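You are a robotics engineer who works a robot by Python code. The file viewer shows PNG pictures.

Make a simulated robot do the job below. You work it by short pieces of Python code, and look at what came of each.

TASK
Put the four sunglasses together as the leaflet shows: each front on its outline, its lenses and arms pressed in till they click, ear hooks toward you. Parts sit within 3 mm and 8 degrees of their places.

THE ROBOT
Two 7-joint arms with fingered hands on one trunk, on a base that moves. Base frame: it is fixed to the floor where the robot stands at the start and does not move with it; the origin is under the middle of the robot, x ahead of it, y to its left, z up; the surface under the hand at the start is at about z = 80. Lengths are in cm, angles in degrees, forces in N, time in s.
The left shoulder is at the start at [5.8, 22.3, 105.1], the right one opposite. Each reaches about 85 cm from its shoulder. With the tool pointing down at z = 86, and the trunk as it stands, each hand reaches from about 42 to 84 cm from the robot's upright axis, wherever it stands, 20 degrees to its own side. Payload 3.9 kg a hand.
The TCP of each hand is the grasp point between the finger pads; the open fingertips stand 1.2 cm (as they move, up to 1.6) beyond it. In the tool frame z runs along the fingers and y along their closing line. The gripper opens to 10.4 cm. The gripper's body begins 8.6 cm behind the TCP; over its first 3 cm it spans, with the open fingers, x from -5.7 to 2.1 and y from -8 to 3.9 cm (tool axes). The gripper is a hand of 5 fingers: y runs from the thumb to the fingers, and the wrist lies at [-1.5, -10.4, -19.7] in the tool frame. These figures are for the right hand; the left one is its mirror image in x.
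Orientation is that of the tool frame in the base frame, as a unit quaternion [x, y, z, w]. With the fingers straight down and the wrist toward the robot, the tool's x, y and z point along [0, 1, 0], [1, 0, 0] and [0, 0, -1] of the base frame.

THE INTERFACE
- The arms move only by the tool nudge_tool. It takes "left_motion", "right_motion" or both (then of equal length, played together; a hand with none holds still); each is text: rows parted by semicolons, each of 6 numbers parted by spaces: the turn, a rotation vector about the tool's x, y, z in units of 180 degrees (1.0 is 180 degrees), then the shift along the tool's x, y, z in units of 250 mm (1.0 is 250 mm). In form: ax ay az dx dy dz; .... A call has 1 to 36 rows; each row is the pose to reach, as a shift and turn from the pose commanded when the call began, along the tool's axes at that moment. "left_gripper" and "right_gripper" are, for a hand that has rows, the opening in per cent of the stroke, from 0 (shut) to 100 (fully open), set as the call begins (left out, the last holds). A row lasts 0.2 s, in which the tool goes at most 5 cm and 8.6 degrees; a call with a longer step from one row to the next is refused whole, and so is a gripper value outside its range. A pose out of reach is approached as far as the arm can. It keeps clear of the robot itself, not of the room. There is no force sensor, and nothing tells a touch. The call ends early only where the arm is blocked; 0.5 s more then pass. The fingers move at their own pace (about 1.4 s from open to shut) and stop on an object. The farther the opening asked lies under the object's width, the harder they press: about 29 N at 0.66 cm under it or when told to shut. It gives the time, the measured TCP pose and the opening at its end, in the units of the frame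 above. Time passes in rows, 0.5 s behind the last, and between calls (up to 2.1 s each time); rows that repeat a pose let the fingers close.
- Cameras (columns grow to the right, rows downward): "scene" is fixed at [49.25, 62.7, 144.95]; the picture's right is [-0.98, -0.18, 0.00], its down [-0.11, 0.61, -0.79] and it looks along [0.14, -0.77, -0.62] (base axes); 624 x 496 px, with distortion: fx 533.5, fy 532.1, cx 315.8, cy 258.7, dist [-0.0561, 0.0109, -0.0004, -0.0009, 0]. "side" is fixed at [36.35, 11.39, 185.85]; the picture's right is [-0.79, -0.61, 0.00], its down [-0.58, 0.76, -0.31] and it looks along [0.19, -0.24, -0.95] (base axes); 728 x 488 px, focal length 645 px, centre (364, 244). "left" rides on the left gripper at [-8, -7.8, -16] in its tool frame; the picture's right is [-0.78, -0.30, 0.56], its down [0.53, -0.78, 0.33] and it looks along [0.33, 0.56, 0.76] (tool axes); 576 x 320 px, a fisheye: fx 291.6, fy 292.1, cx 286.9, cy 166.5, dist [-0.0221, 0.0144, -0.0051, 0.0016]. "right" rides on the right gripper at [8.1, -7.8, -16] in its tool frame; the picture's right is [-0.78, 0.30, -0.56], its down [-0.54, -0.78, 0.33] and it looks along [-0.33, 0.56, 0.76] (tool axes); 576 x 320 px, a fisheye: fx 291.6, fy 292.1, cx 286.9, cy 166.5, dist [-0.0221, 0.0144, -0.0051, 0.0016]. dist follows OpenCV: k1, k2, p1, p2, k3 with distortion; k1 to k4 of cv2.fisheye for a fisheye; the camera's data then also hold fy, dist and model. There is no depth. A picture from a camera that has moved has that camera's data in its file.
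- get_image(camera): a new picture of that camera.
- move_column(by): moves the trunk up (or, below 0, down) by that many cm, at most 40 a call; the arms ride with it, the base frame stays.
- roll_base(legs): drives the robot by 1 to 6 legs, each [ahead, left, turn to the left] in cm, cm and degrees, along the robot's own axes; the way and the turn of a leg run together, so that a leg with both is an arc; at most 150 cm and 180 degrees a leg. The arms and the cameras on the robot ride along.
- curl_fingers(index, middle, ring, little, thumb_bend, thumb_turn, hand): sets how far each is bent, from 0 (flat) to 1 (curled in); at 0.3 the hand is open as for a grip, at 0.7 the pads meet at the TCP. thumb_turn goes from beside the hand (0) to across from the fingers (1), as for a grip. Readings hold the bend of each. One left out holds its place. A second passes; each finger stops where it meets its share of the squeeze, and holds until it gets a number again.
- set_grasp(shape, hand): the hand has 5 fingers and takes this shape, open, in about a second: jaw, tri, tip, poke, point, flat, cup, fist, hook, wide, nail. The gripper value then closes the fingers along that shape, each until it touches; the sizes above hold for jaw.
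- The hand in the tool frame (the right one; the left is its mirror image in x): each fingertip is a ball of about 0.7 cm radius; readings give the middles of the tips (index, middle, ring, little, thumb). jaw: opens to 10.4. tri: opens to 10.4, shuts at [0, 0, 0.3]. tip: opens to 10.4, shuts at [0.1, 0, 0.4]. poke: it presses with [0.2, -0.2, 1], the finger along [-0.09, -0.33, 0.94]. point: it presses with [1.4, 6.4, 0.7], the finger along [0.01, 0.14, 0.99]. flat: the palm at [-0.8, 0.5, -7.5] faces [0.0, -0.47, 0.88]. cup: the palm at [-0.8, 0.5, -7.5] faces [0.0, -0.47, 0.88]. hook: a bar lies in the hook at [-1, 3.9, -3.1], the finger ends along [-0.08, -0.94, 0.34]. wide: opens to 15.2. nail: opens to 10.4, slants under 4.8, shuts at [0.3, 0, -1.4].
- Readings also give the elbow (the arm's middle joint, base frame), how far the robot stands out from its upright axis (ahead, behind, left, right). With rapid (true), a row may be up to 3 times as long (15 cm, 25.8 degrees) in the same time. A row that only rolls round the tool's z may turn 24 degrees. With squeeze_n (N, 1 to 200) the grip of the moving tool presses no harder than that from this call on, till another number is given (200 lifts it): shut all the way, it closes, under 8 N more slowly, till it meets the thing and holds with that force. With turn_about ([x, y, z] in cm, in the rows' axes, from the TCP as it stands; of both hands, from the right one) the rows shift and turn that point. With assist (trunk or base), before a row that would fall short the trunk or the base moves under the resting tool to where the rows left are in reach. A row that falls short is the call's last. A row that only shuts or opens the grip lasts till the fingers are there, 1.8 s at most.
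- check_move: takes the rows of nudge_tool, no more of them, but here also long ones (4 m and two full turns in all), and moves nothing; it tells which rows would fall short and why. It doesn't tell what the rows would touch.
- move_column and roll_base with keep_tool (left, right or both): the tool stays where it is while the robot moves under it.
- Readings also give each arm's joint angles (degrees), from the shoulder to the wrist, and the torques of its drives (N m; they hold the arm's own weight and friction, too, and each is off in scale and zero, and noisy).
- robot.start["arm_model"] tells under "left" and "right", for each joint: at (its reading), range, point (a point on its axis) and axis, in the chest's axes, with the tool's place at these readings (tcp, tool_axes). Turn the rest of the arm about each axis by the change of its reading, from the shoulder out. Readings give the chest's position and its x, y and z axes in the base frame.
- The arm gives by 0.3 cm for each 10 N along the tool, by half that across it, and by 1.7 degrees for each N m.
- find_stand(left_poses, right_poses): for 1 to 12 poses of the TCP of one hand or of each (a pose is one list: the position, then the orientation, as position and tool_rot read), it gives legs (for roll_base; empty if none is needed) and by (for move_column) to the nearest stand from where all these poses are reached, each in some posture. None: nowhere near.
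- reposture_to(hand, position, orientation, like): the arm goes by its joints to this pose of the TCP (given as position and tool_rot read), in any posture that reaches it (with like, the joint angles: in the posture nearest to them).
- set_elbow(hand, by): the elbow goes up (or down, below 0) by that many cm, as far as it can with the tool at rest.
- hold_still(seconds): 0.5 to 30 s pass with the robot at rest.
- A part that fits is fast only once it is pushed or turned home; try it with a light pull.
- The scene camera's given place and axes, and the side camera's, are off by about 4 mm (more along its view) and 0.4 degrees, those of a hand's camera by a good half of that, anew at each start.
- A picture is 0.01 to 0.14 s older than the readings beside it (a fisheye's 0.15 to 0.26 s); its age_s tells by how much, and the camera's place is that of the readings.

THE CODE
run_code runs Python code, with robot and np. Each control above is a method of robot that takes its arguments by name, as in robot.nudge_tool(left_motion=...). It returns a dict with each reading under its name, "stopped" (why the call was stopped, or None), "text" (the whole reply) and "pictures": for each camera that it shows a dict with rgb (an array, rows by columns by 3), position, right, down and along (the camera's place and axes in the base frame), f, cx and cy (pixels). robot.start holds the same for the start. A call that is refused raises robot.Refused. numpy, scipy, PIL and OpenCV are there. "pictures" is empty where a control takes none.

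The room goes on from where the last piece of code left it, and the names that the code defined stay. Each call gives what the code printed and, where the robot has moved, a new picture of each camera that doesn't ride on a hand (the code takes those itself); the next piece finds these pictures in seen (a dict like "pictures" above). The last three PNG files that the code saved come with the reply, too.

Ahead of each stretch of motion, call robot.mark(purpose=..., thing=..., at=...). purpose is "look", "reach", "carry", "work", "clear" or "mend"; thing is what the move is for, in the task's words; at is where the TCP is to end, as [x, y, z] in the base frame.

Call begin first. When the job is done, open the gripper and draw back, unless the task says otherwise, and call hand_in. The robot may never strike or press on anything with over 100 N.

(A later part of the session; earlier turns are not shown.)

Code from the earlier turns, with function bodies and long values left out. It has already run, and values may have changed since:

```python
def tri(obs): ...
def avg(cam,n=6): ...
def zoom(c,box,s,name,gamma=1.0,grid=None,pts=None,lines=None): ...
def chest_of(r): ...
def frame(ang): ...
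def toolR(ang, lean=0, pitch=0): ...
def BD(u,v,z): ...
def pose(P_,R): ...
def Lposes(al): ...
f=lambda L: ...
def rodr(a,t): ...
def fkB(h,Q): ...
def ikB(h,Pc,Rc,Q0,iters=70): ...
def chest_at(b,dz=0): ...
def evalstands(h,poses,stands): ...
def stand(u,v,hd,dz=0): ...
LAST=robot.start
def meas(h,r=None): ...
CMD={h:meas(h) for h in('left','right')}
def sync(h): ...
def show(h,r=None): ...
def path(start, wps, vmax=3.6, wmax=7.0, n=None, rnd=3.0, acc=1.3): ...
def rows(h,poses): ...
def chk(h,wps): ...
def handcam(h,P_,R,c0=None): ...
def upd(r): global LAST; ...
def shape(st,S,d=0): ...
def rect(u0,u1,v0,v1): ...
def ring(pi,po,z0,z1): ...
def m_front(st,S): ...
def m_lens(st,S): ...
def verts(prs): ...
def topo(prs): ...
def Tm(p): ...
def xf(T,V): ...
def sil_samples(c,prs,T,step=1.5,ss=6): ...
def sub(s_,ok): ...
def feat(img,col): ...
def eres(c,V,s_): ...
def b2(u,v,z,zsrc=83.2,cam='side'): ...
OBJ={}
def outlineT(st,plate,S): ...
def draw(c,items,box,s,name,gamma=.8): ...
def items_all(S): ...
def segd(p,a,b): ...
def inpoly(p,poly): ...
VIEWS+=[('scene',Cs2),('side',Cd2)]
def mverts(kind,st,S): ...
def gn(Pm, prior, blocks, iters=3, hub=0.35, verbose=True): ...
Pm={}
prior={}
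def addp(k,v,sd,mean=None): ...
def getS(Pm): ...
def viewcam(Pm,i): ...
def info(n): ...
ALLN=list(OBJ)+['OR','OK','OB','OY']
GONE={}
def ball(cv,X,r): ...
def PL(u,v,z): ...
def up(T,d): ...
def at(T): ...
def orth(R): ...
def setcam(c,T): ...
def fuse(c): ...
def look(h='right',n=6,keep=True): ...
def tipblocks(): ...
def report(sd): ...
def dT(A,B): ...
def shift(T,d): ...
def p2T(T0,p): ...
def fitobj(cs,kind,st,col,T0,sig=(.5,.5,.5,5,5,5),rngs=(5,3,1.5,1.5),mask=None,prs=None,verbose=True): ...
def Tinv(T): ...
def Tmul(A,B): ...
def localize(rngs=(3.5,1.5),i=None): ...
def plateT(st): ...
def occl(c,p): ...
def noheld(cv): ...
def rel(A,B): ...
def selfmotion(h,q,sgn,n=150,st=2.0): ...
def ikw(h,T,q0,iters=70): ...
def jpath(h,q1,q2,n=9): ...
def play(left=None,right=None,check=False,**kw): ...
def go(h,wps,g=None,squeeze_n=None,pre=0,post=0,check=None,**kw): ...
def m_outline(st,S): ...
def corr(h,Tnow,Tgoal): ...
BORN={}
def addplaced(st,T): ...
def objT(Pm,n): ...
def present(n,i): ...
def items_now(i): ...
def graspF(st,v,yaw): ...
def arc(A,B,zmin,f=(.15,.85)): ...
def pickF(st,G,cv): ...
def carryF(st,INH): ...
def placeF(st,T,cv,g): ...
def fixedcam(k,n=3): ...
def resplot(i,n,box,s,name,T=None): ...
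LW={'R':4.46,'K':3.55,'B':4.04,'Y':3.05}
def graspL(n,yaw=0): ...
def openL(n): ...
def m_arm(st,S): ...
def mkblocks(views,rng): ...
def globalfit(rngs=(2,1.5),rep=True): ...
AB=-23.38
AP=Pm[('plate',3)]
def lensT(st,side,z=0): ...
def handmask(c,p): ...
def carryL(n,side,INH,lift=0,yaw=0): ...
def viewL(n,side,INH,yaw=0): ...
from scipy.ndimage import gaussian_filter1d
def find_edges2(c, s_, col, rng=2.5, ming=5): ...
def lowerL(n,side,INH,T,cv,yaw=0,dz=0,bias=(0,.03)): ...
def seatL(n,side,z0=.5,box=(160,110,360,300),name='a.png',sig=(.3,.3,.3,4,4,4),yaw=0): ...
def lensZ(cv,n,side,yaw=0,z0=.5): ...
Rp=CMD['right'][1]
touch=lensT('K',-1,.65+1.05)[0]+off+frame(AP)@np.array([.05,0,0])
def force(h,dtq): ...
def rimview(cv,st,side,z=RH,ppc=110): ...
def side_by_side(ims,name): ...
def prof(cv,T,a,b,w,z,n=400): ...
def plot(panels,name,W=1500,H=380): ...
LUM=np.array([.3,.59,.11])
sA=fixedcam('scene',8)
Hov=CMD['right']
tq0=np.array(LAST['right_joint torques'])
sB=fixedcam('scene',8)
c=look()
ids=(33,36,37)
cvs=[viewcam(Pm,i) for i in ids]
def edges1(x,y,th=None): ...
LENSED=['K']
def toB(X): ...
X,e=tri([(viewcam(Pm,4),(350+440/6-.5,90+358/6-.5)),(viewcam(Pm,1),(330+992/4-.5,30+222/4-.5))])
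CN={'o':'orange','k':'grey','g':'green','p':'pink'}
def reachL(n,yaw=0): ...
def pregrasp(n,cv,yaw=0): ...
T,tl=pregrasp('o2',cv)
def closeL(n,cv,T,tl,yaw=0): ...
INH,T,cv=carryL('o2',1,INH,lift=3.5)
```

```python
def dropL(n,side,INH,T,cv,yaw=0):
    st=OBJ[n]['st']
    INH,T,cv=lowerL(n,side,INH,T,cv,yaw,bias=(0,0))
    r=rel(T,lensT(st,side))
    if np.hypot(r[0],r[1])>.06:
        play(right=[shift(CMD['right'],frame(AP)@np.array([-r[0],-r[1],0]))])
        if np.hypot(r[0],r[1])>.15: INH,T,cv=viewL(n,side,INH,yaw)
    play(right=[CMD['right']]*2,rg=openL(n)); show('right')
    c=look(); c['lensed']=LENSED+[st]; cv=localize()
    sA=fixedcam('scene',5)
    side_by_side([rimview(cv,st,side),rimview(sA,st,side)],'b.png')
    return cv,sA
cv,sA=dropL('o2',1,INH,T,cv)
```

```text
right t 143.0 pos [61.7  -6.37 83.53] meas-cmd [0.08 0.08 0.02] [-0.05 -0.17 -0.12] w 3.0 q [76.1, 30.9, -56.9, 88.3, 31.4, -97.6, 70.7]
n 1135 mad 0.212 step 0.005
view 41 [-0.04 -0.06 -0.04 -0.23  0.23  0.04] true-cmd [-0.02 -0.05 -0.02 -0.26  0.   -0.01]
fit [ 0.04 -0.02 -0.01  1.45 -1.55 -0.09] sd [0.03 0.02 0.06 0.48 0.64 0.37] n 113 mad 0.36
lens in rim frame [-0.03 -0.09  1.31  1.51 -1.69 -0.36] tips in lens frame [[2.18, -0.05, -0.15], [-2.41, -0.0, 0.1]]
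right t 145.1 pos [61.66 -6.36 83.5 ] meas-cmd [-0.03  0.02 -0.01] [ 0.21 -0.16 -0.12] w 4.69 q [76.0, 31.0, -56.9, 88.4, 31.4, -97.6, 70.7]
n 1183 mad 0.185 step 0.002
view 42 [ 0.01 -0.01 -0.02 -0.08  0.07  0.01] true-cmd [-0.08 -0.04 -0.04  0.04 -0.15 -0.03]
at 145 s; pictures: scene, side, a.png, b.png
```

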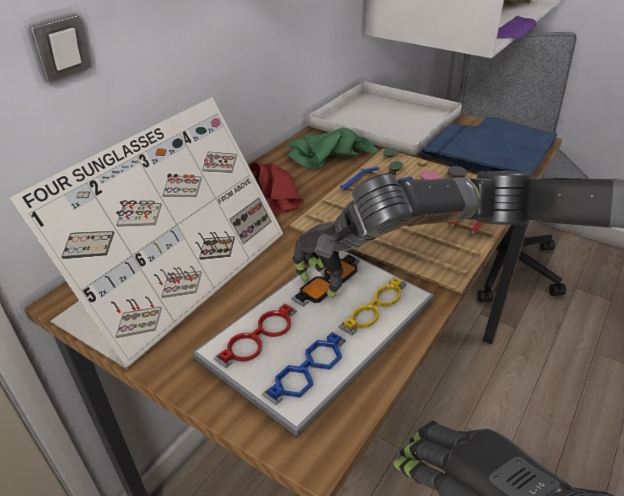

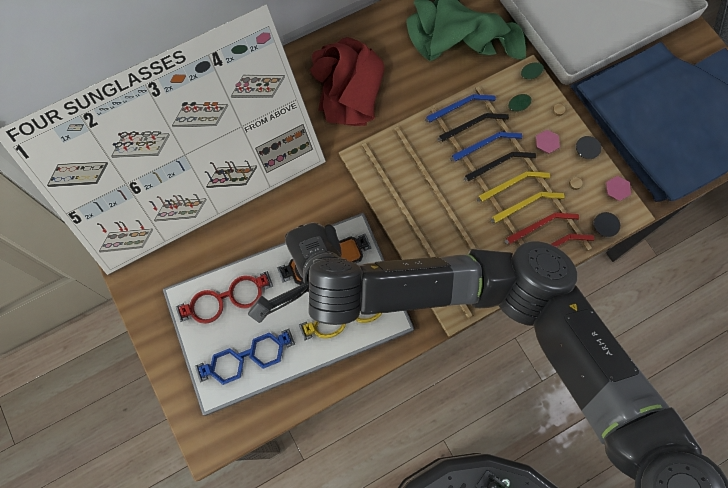

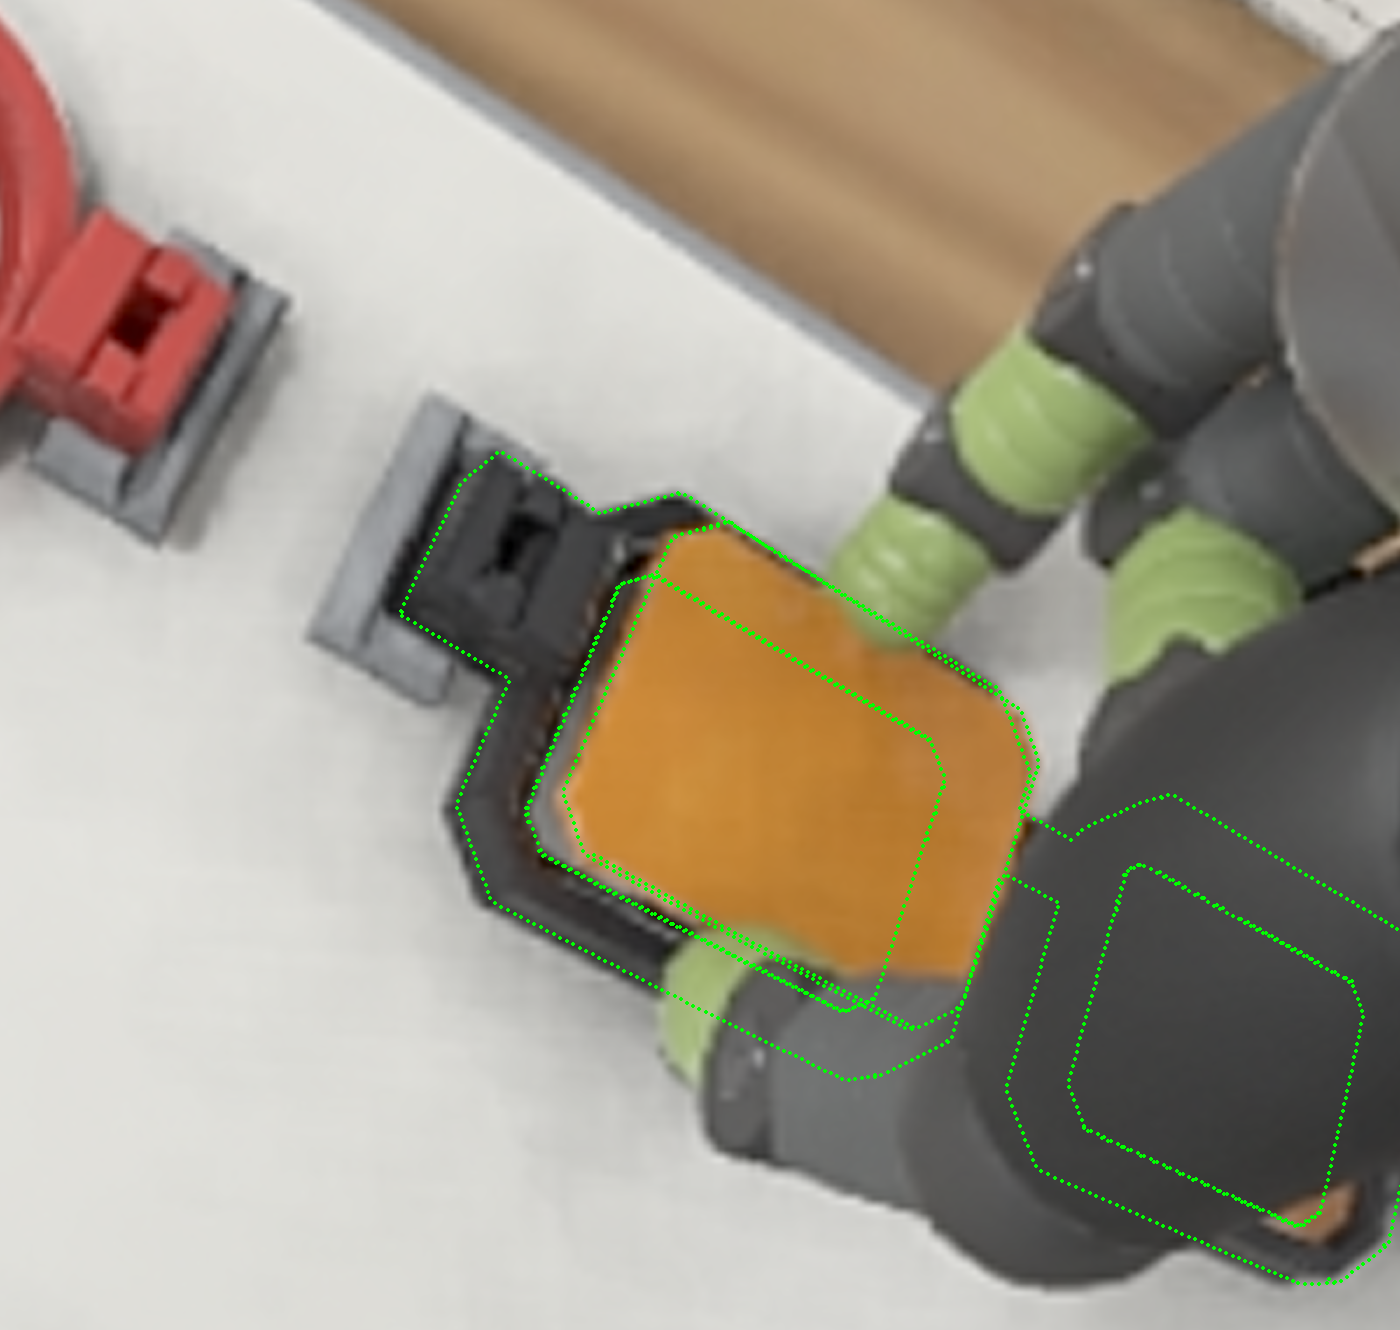

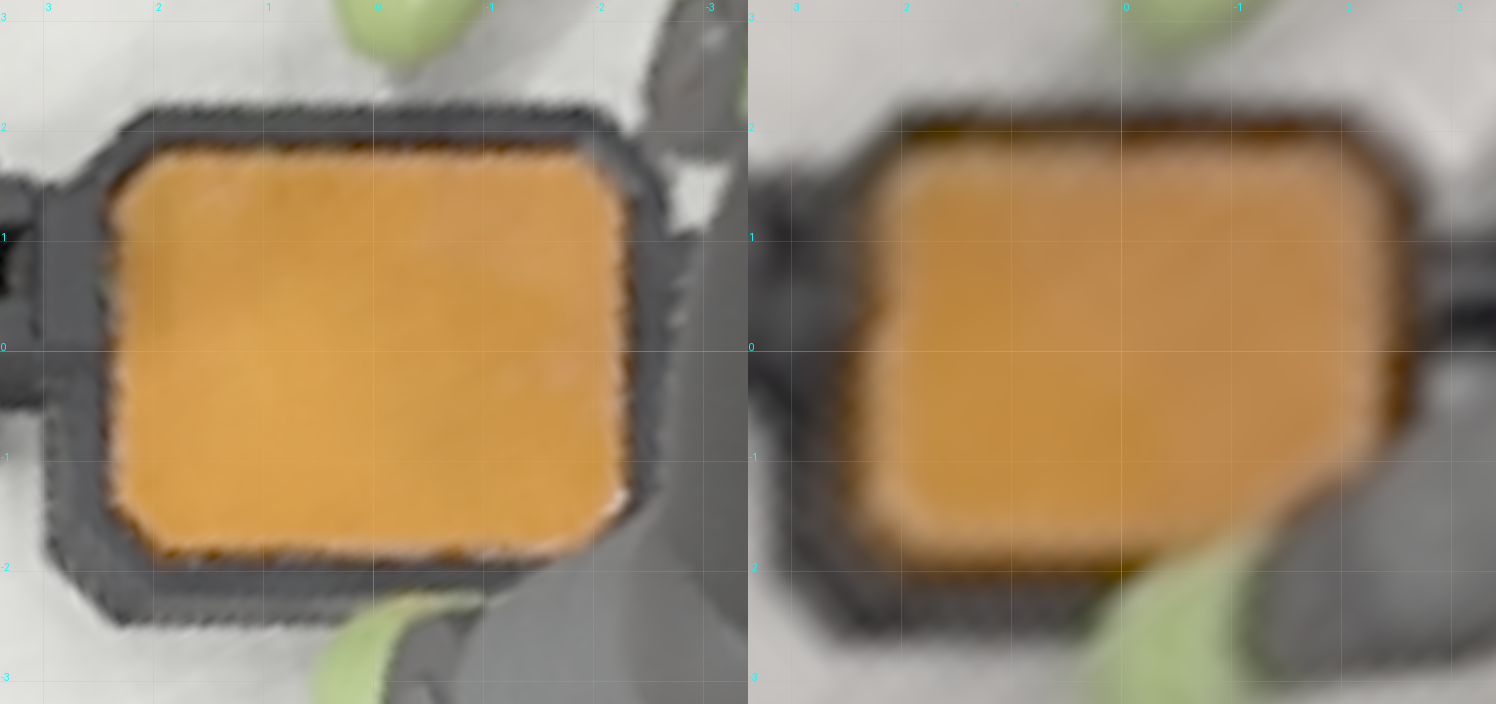

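```python
def pressL(n,side,cv,sA,gap=6):
    st=OBJ[n]['st']; off=np.clip(CMD['right'][0]-cv['pose'][0],-.15,.15); Rp=CMD['right'][1]
    touch=lensT(st,side,.6+1.05)[0]+off
    robot.mark(purpose='work',thing=CN[n[0]]+' lens',at=at((touch,0)))
    H=(touch+[0,0,.7],Rp); play(right=[H]); tq0=np.array(LAST['right_joint torques'])
    play(right=[H]*3+path(H,[(touch+[0,0,-1.55],Rp)],vmax=.5,acc=.4),rg=gap,squeeze_n=200); show('right')
    print(LAST['right_fingertips'][0],LAST['right_fingertips'][4],'force',force('right',np.array(LAST['right_joint torques'])-tq0))
    robot.mark(purpose='clear',thing=CN[n[0]]+' lens',at=at((touch+[0,0,3],0)))
    go('right',[(touch+[0,0,3.5],Rp)],vmax=1.8,acc=.7,g=45)
    if st not in LENSED: LENSED.append(st)
    c=look(); c['lensed']=list(LENSED); cv2_=localize(); sB=fixedcam('scene',5)
    T=lensT(st,side); x=np.linspace(-3.2,3.2,800); ch=np.array([0,1.,0]) if st in'RB' and n[0]!='k' else LUM
    pan=[(x,[prof(c_,T,(-3.2,.3),(3.2,.3),.4,.6,800)@LUM for c_ in(sA,sB)]),(x,[prof(c_,T,(.3,-3.2),(.3,3.2),.4,.6,800)@LUM for c_ in(sA,sB)]),(x,[prof(c_,T,(-3.2,.3),(3.2,.3),.4,.6,800)@LUM for c_ in(cv,cv2_)])]
    plot(pan,'a.png',H=300)
    for x_,ys in pan: print([edges1(x_,y).tolist() for y in ys])
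    side_by_side([rimview(cv2_,st,side),rimview(sB,st,side)],'b.png')
pressL('o2',1,cv,sA)
```

```text
right t 149.1 pos [61.72 -6.32 83.4 ] meas-cmd [-0.04  0.08  1.39] [ 0.29 -0.77 -0.12] w 0.76 q [75.5, 30.5, -56.6, 87.7, 30.5, -96.7, 70.7]
[0.17, 0.96, 0.36] [-0.06, -1.16, 0.34] force [-5.2 -1.4 24.5]
right t 150.7 pos [61.77 -6.46 86.98] meas-cmd [ 0.01 -0.06 -0.08] [-0.06  0.08 -0.12] w 4.73 q [79.6, 30.3, -55.9, 87.9, 33.3, -100.8, 69.1]
n 1239 mad 0.235 step 0.013
view 43 [ 0.08  0.08 -0.14 -0.19  0.11  0.1 ] true-cmd [ 0.    0.03 -0.17 -0.21  0.14  0.03]
[[-2.639, -2.191, -1.822, 1.838, 2.287], [-2.767, -2.063, 1.582, 2.103]]
[[-2.375, 2.199], [-2.864, -2.247, 2.159]]
[[-2.495, -2.247, -1.814, 1.798, 2.263], [-2.495, -2.359, -1.982, 1.614, 2.151]]
at 151 s; pictures: scene, side, a.png, b.png
```

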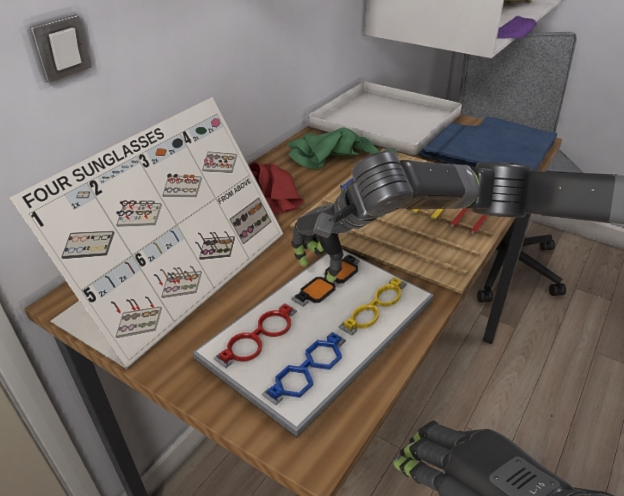

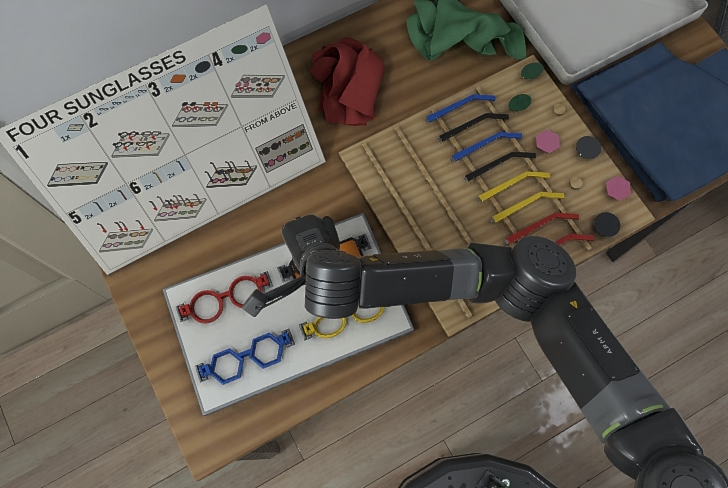

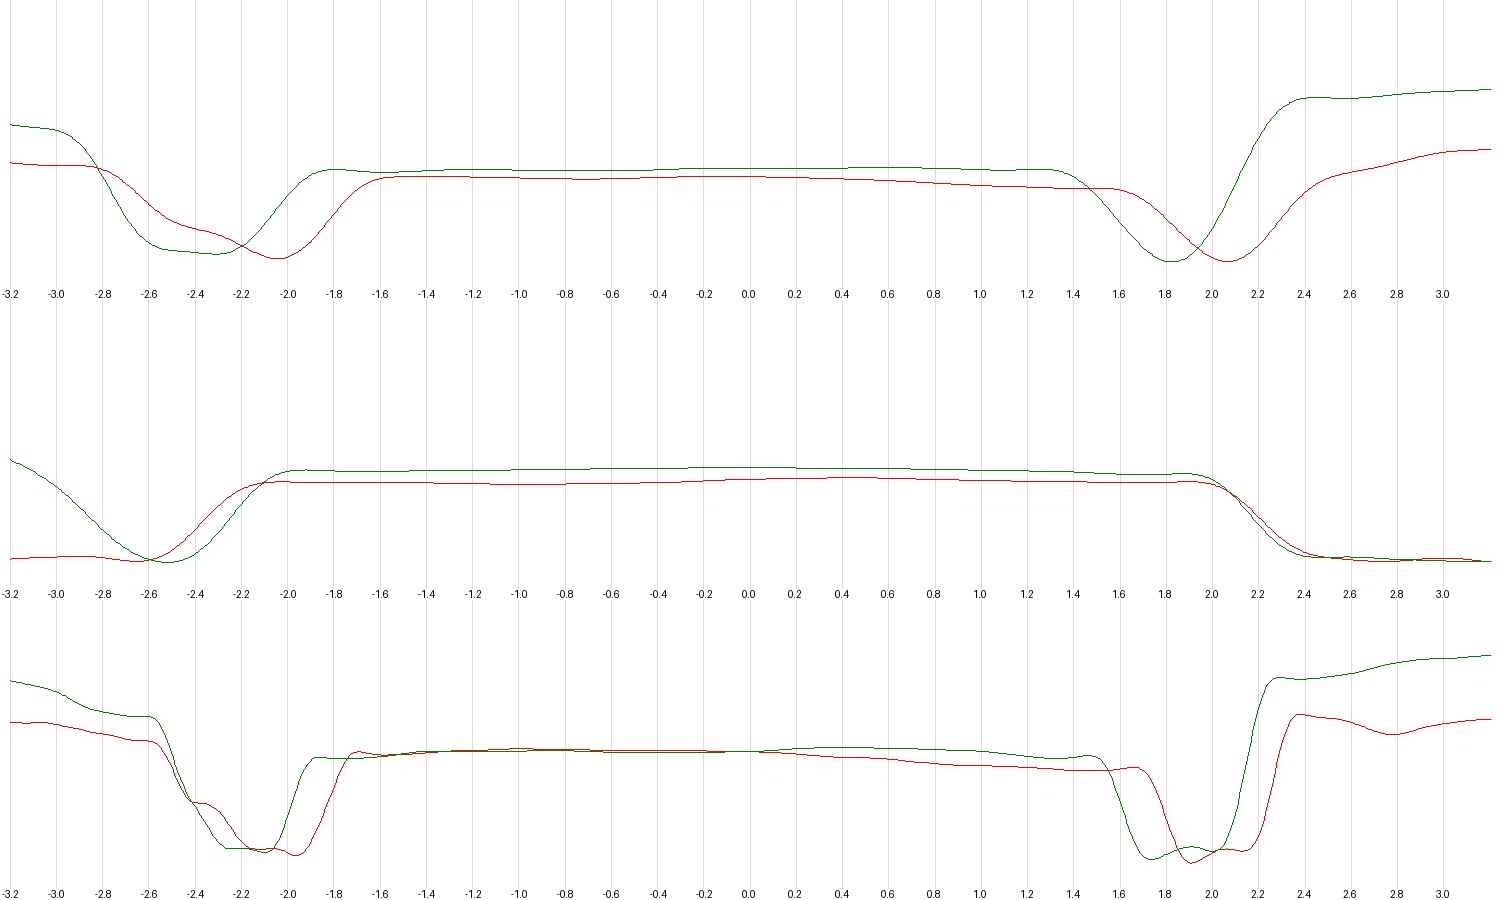

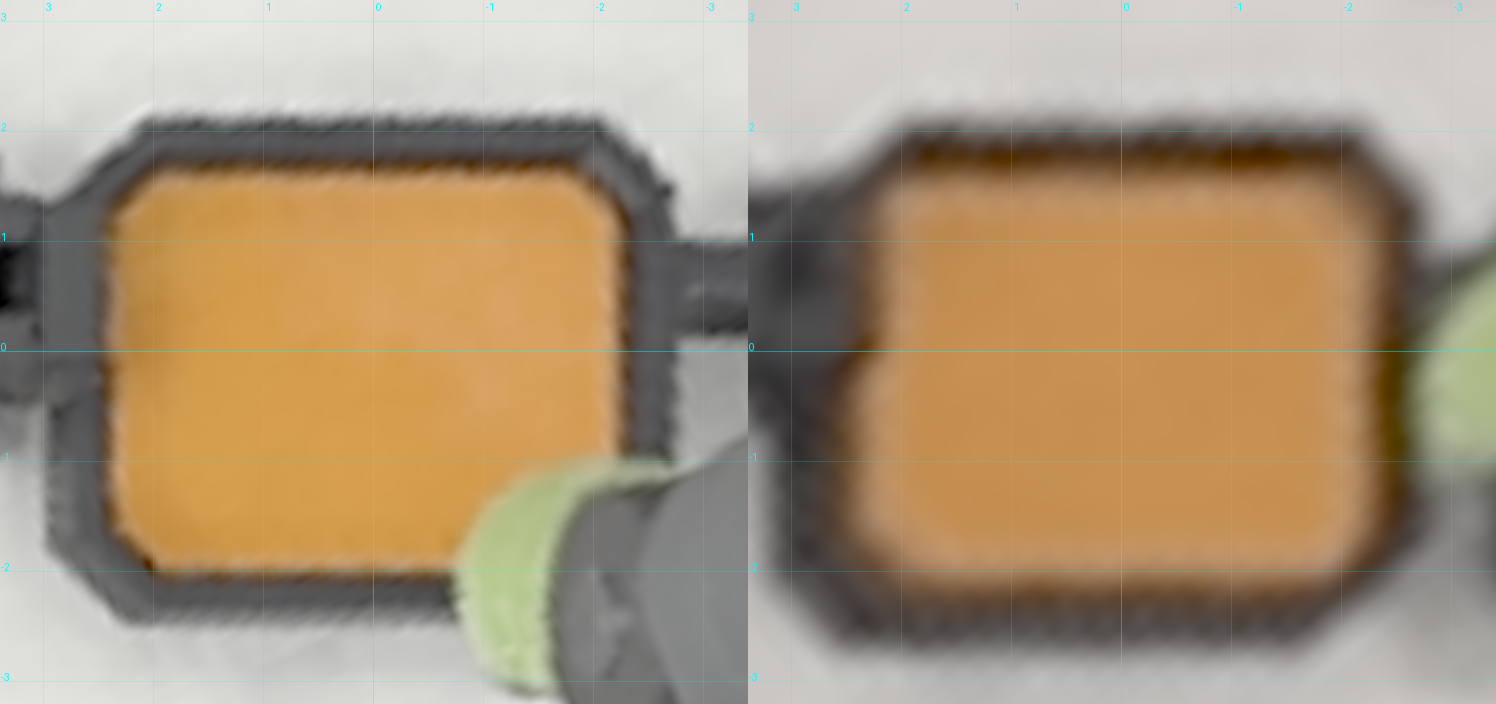

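```python
VER={}
def reversion(st,i0):
    n='F'+st; VER[st]=VER.get(st,0)+1; m='%s_%d'%(n,VER[st]); OBJ[m]=dict(OBJ[n]); ALLN.append(m); BORN[m]=BORN[n]; GONE[m]=i0; BORN[n]=i0
    for j in(0,1,3): Pm[(m,j)]=Pm[(n,j)]; prior[(m,j)]=prior[(n,j)]
def fixedviews():
    ids=[]
    for k in('scene','side'):
        c=avg(k,3); c['name']=k; c['lensed']=list(LENSED); c['skip']=[n for n in ALLN if n[0]!='F']; VIEWS.append((k,c)); ids.append(len(VIEWS)-1)
    return ids
def refitF(ids):
    pr={(n,j):prior[(n,j)] for n in('FR','FK','FB','FY') for j in(0,1,3)}
    for i in ids:
        if ('v',i,0) in prior: pr.update({('v',i,j):prior[('v',i,j)] for j in range(6)})
    for rng in(3,1.5): gn(Pm,pr,mkblocks(ids,rng),iters=2,hub=.5,verbose=False)
    print('fronts',{st:rel(objT(Pm,'F'+st),plateT(st))[[0,1,5]].tolist() for st in'RKBY'})
def reachL(n,yaw=0,lean=0):
    G=graspL(n,yaw)
    if lean:
        R=toolR(AB+yaw,lean,.8); G=(G[0]+G[1]@np.array([0,0,.33])-R@np.array([0,0,.33]),R)
    robot.mark(purpose='reach',thing=CN[n[0]]+' lens',at=at(G))
    go('right',arc(CMD['right'],up(G,2.0),87.5),g=openL(n),acc=.9,rnd=4)
    c=look(); c['lensed']=list(LENSED); cv=localize(); fixedviews(); refitF([i for i in range(max(BORN['F'+s_] for s_ in'RKBY'),len(VIEWS))])
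    G1=corr('right',cv['pose'],G); G1=up(G1,-.1)
    go('right',[up(G1,.8),G1],vmax=.8,acc=.4,rnd=.3)
    c=look(); c['lensed']=list(LENSED); cv=localize()
    T,tl=pregrasp(n,cv,yaw); tp=xf(cv['pose'],cv['tips'])
    zoom(cv,(200,140,360,290),7,'a.png',.8,pts=np.r_[ball(cv,tp[0],.7),ball(cv,tp[4],.7),sil_samples(cv,m_lens(OBJ[n]['st'],getS(Pm)),T)['p']])
    return cv,T,tl
reversion('K',43)
cv,T,tl=reachL('k1',20)
```

```text
right t 155.4 pos [ 25.95 -43.37  84.17] meas-cmd [ 0.04  0.29 -0.02] [ 0.02 -0.17 -0.11] w 5.51 q [71.5, 126.3, -82.2, 111.9, 112.9, -33.5, -20.0]
n 1606 mad 0.156 step 0.001
view 44 [-0.1  -0.14  0.08 -0.05 -0.08 -0.08] true-cmd [-0.09  0.13 -0.03 -0.02 -0.24 -0.16]
fronts {'R': [0.04, -0.04, -0.33], 'K': [-0.06, -0.04, -0.08], 'B': [0.02, -0.06, -0.0], 'Y': [0.06, -0.05, 0.08]}
right t 156.7 pos [ 25.96 -43.66  82.06] meas-cmd [-0.04  0.13 -0.06] [-0.08 -0.01  0.22] w 5.51 q [71.9, 124.5, -85.5, 110.6, 112.5, -31.3, -21.6]
n 1561 mad 0.173 step 0.001
view 47 [ 0.03 -0.02  0.15  0.1  -0.05 -0.02] true-cmd [-0.04  0.1   0.13  0.02 -0.05  0.18]
fit [ 0.02 -0.01 -0.    0.01  0.    0.  ] sd [0.01 0.01 0.01 0.1  0.1  0.01] n 176 mad 0.2
tips from lens [[3.62, 0.0, -0.13], [-3.49, -0.08, -0.17]]
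at 157 s; pictures: scene, side, a.png
```

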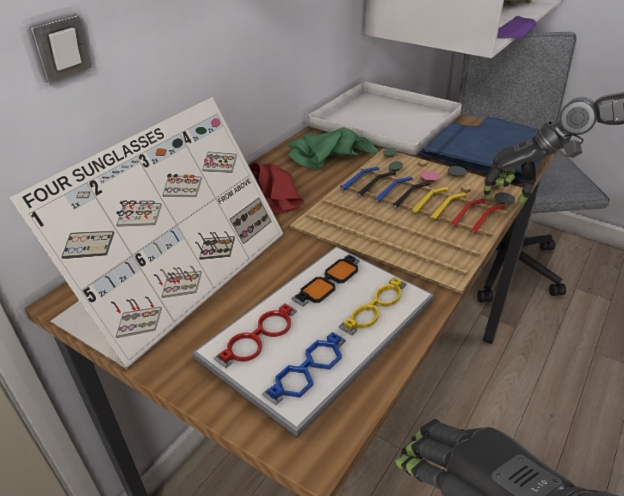

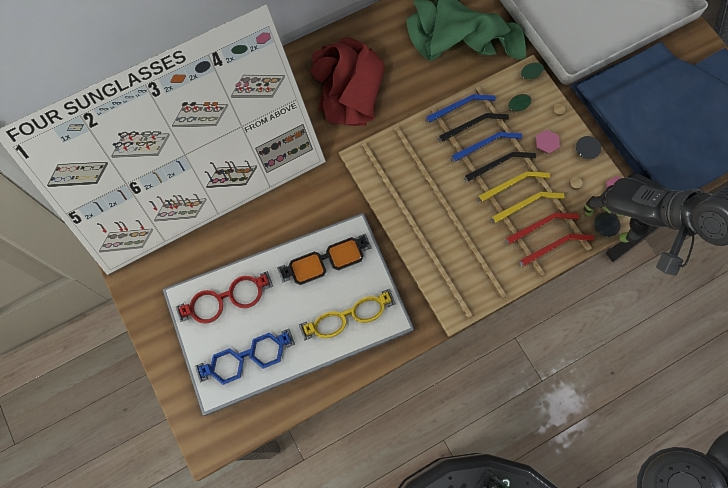

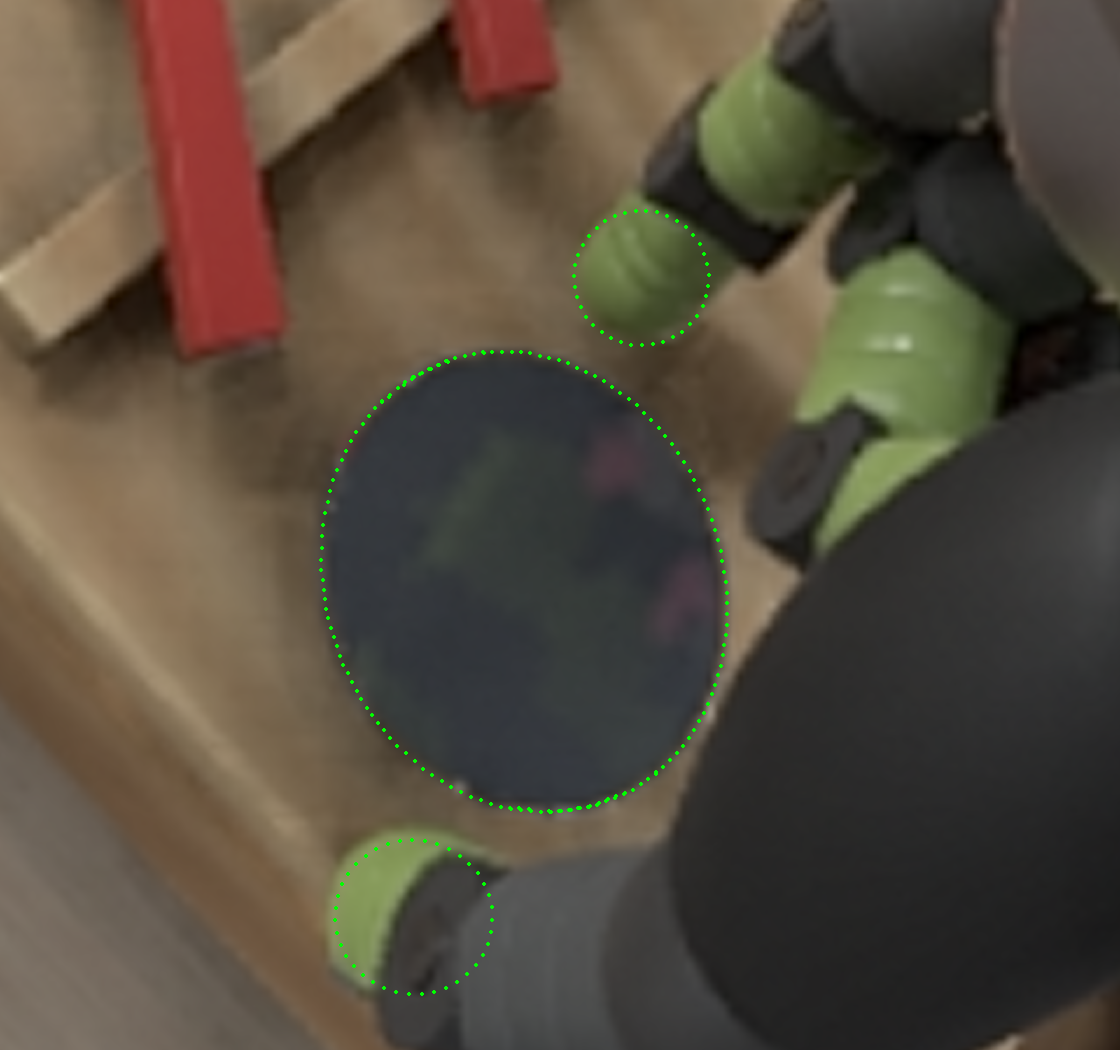

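```python
def takeL(n,side,cv,T,tl,yaw=0,pyaw=0):
    st=OBJ[n]['st']; INH=closeL(n,cv,T,tl,yaw)
    assert -.75<LAST['right_gripper_width']-LW[st]<.1
    robot.mark(purpose='carry',thing=CN[n[0]]+' lens',at=at(lensT(st,side,1.6)))
    globals()['INH']=INH
    return carryL(n,side,INH,lift=3.5,yaw=pyaw)
INH,T,cv=takeL('k1',-1,cv,T,tl,20)
```

```text
right t 158.3 pos [ 25.9  -43.56  82.23] meas-cmd [-0.09  0.19  0.04] [-0.15  0.07  0.22] w 3.82 q [71.8, 124.7, -85.3, 110.8, 112.5, -31.5, -21.6]
[[0.08, 2.64, 0.41], [-0.94, -0.26, -5.33], [-2.49, -0.73, -6.16], [-3.64, -0.81, -6.68], [-0.01, -2.84, 0.26]]
right t 164.1 pos [67.12  2.92 84.87] meas-cmd [-0.14 -0.05 -0.1 ] [-0.06 -0.12 -0.16] w 3.83 q [81.5, 17.7, -57.9, 71.5, 33.5, -85.2, 52.2]
n 1203 mad 0.268 step 0.002
view 48 [ 0.1   0.14 -0.   -0.14  0.02 -0.06] true-cmd [-0.03  0.08 -0.13 -0.18 -0.09 -0.2 ]
fit [ 0.07 -0.06  0.09  2.99 -0.71 -0.  ] sd [0.04 0.01 0.06 0.65 0.56 0.01] n 108 mad 0.23
lens in rim frame [-0.   -0.01  2.71  2.88 -0.88 -0.2 ] tips in lens frame [[2.54, 1.05, -0.18], [-2.68, -0.85, 0.08]]
at 164 s; pictures: scene, side, a.png
```

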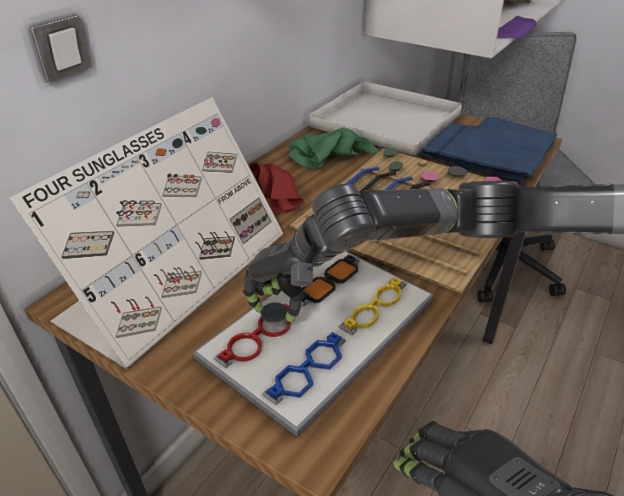

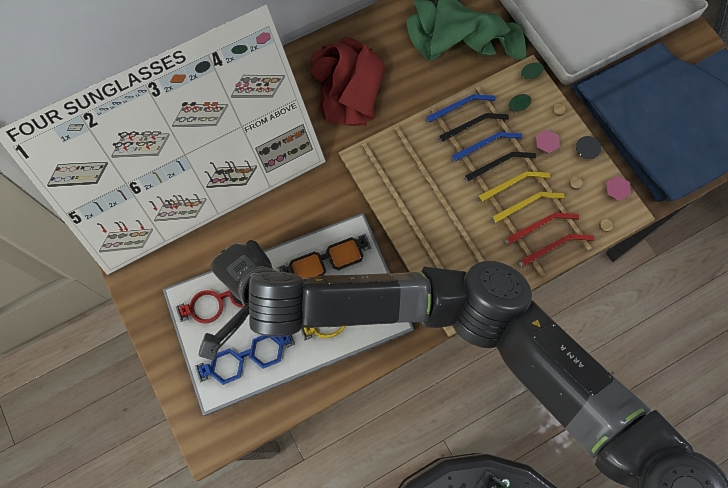

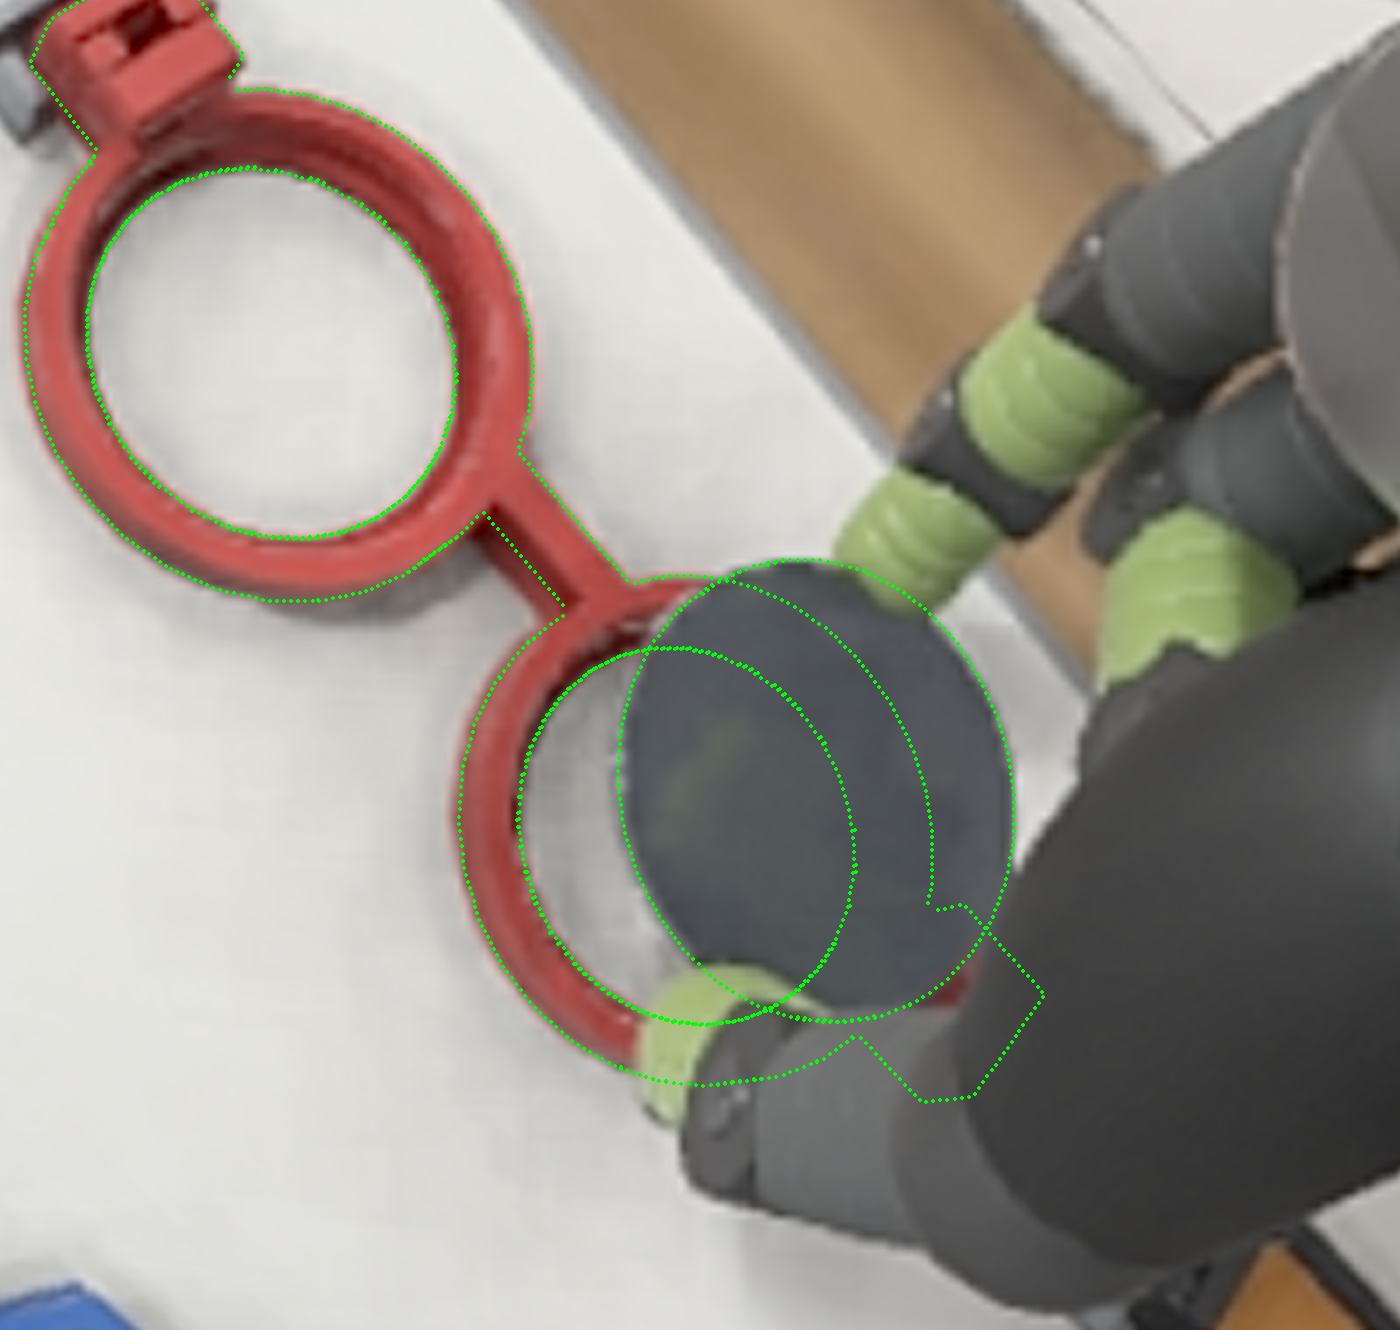

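```python
def viewL(n,side,INH,yaw=0):
    st,col=OBJ[n]['st'],OBJ[n]['col']
    c=look(); c['held']=[(m_lens(st,getS(Pm)),INH)]; c['lensed']=list(LENSED); cv=localize()
    T=fitobj(noheld(cv),'lens',st,col,Tmul(cv['pose'],INH),sig=(.15,.07,.04,.6,.4,4 if st!='R' else .01),rngs=(3,1.5,1.2)); INH=Tmul(Tinv(cv['pose']),T)
    tp=xf(cv['pose'],cv['tips']); print('lens in rim frame',rel(T,lensT(st,side)),'tips in lens frame',np.round((tp[[0,4]]-T[0])@T[1],2).tolist())
    draw(cv,[(m_lens(st,getS(Pm)),T),(m_front(st,getS(Pm)),objT(Pm,'F'+st))],(180,130,350,290),6,'a.png',.7)
    return INH,T,cv
T=(T[0]+[0,0,-.04],lensT('R',-1)[1]); INH=Tmul(Tinv(cv['pose']),T)
cv,sA=dropL('k1',-1,INH,T,cv)
```

```text
right t 165.3 pos [67.26  2.83 83.61] meas-cmd [-0.01 -0.15  0.  ] [ 0.03 -0.05 -0.16] w 3.83 q [80.2, 17.8, -58.1, 71.2, 32.8, -83.9, 52.4]
n 1236 mad 0.254 step 0.002
view 49 [-0.02 -0.09  0.07 -0.14  0.05 -0.11] true-cmd [-0.08 -0.18  0.06 -0.16 -0.05 -0.23]
fit [-0.   -0.03  0.01  0.5  -0.37  0.  ] sd [0.02 0.01 0.04 0.46 0.31 0.01] n 89 mad 0.29
lens in rim frame [ 0.09 -0.28  1.5   0.5  -0.34 -0.03] tips in lens frame [[2.55, 1.08, -0.08], [-2.68, -0.81, 0.06]]
n 1230 mad 0.273 step 0.001
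view 50 [ 0.   -0.14 -0.03 -0.14  0.04 -0.11] true-cmd [-0.11 -0.37 -0.1  -0.18 -0.07 -0.24]
fit [ 0.01 -0.    0.    0.68 -0.26  0.  ] sd [0.02 0.01 0.04 0.45 0.31 0.01] n 92 mad 0.28
lens in rim frame [ 0.07 -0.17  1.35  1.17 -0.62 -0.04] tips in lens frame [[2.55, 1.08, -0.11], [-2.68, -0.81, 0.08]]
right t 167.4 pos [67.24  3.06 83.58] meas-cmd [-0.09 -0.2  -0.03] [ 0.03 -0.05 -0.16] w 5.73 q [80.3, 17.3, -58.2, 70.8, 32.6, -83.9, 52.5]
n 998 mad 0.296 step 0.011
view 51 [ 0.03  0.08 -0.03 -0.12  0.03 -0.11] true-cmd [-0.09 -0.16 -0.11 -0.15 -0.08 -0.24]
at 167 s; pictures: scene, side, a.png, b.png
```

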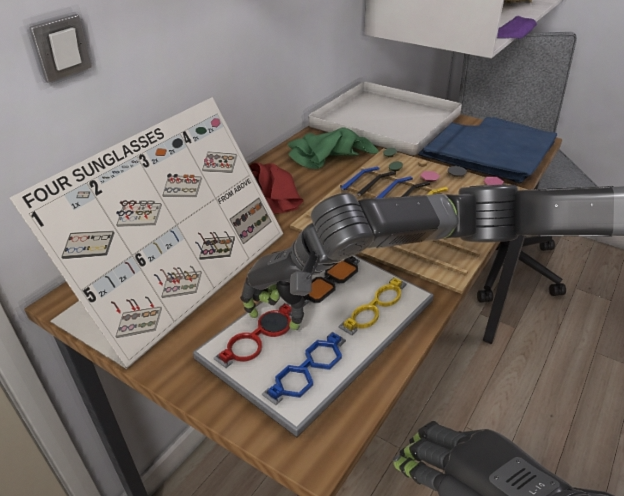

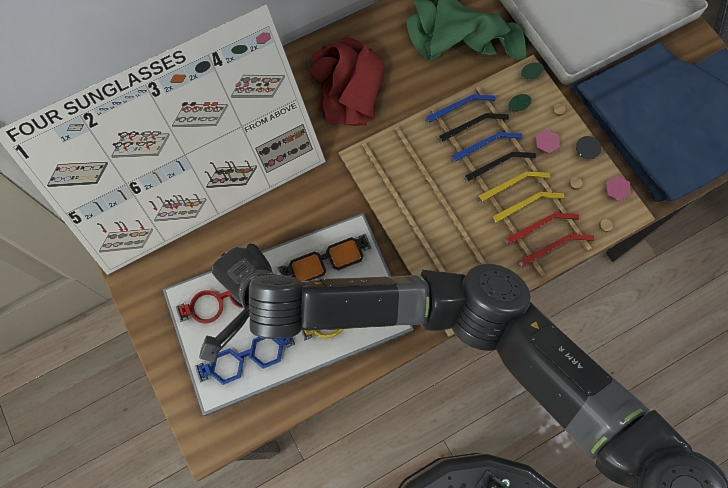

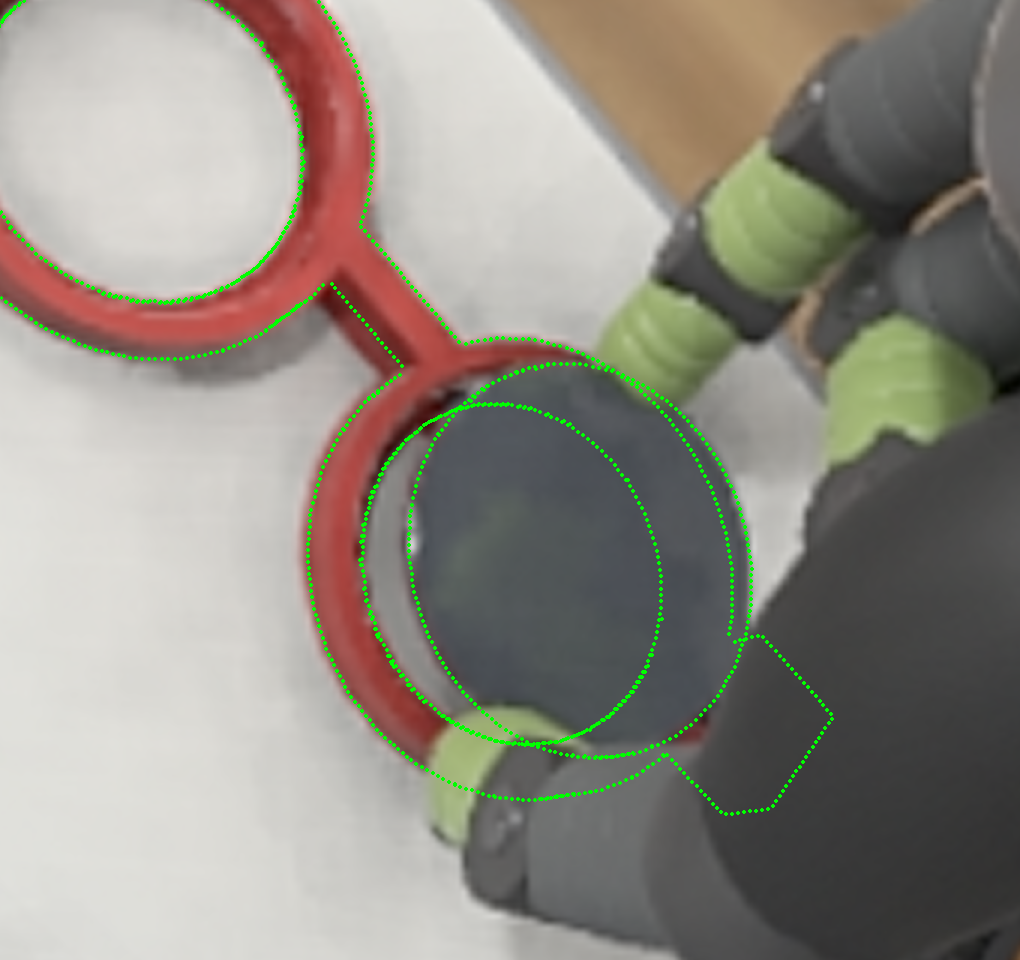

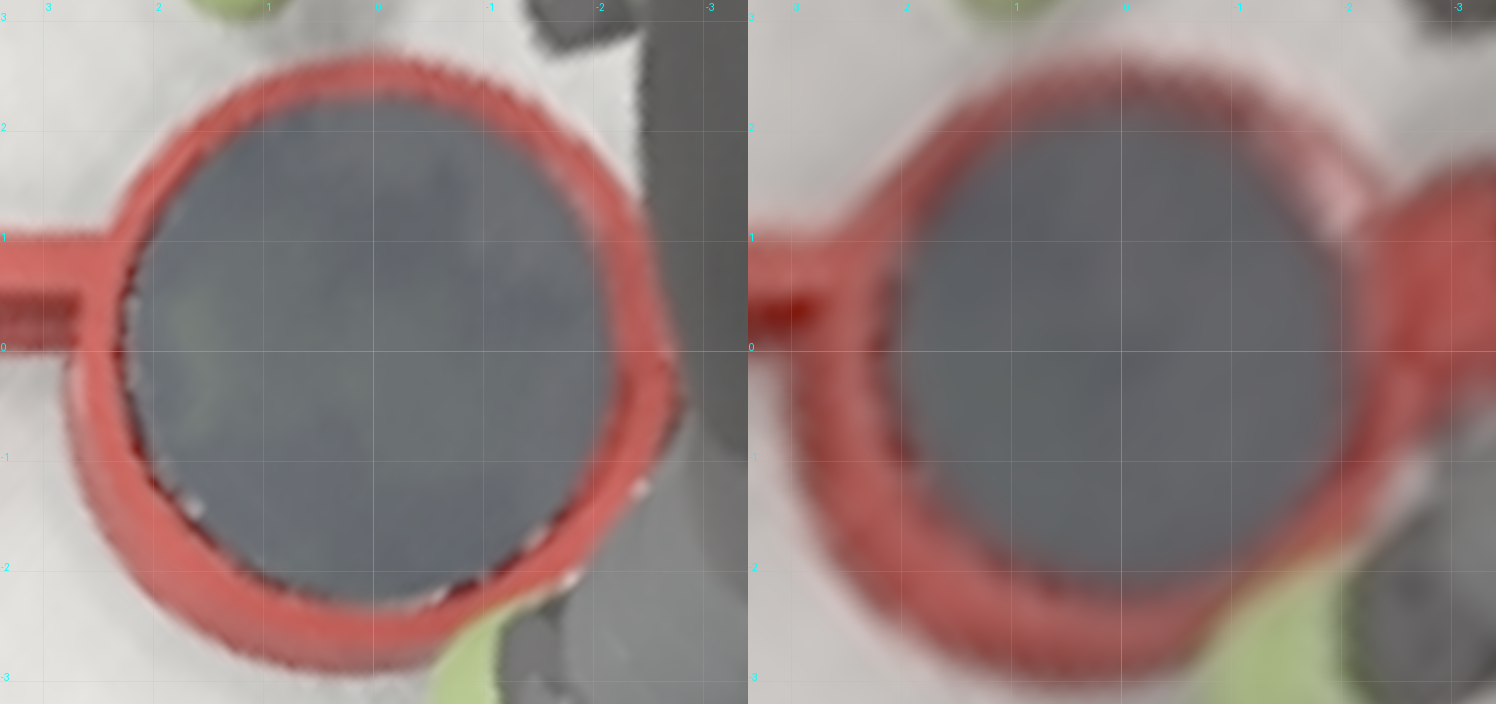

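```python
def pressL(n,side,cv,sA,gap=6,over=1.55):
    st=OBJ[n]['st']; off=np.clip(CMD['right'][0]-cv['pose'][0],-.1,.1); Rp=CMD['right'][1]
    touch=lensT(st,side,.6+1.05)[0]+off
    robot.mark(purpose='work',thing=CN[n[0]]+' lens',at=at((touch,0)))
    H=(touch+[0,0,.7],Rp); play(right=[H]); tq0=np.array(LAST['right_joint torques'])
    play(right=[H]*3+path(H,[(touch+[0,0,-over],Rp)],vmax=.5,acc=.4),rg=gap,squeeze_n=200); show('right')
    print(LAST['right_fingertips'][0],LAST['right_fingertips'][4],'force',force('right',np.array(LAST['right_joint torques'])-tq0))
    robot.mark(purpose='clear',thing=CN[n[0]]+' lens',at=at((touch+[0,0,3],0)))
    go('right',[(touch+[0,0,3.5],Rp)],vmax=1.8,acc=.7)
    if st not in LENSED: LENSED.append(st)
    T=lensT(st,side); reversion(st,len(VIEWS))
    c=look(); c['lensed']=list(LENSED); cv2_=localize(); sB=fixedcam('scene',5)
    x=np.linspace(-3.2,3.2,800); ch={'R':np.array([1.,0,0]),'K':LUM,'B':np.array([1.,0,0]),'Y':np.array([1.,0,0])}[st]
    pan=[(x,[prof(c_,T,(-3.2,.3),(3.2,.3),.3,.6,800)@ch for c_ in(sA,sB)]),(x,[prof(c_,T,(2.26,-2.26),(-2.26,2.26),.3,.6,800)@ch for c_ in(sA,sB)]),(x,[prof(c_,T,(-3.2,.3),(3.2,.3),.3,.6,800)@ch for c_ in(cv,cv2_)])]
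    plot(pan,'a.png',H=260)
    for x_,ys in pan: print([edges1(x_,y).tolist() for y in ys])
    side_by_side([rimview(cv2_,st,side),rimview(sB,st,side)],'b.png')
pressL('k1',-1,cv,sA)
```

```text
right t 171.2 pos [67.64  2.82 83.6 ] meas-cmd [ 0.4  -0.25  1.53] [ 0.07 -1.36 -0.48] w 0.55 q [79.8, 17.3, -57.8, 70.5, 31.5, -82.7, 52.6]
[0.07, 0.66, 0.24] [-0.04, -0.61, 0.14] force [ 1.6 -5.7 24.5]
right t 172.8 pos [67.24  3.03 87.17] meas-cmd [-0.   -0.04  0.05] [-0.04  0.04  0.  ] w 0.68 q [83.8, 17.3, -57.5, 71.0, 34.9, -86.9, 51.4]
n 946 mad 0.261 step 0.003
view 52 [-0.   -0.1  -0.12 -0.07 -0.01 -0.19] true-cmd [-0.04 -0.13 -0.08 -0.1  -0.   -0.19]
[[-3.104, -2.767, -2.263, 2.615, 3.0], [-3.112, -2.743, -2.255, 2.231, 2.615]]
[[-3.136, -2.84, -2.263, 2.327, 2.968, 3.168], [-3.12, -2.84, -2.175, 2.375, 2.912, 3.168]]
[[-2.952, -2.808, -2.663, -2.303, 2.327], [-2.904, -2.743, -2.343, 2.367, 2.655]]
at 173 s; pictures: scene, side, a.png, b.png
```

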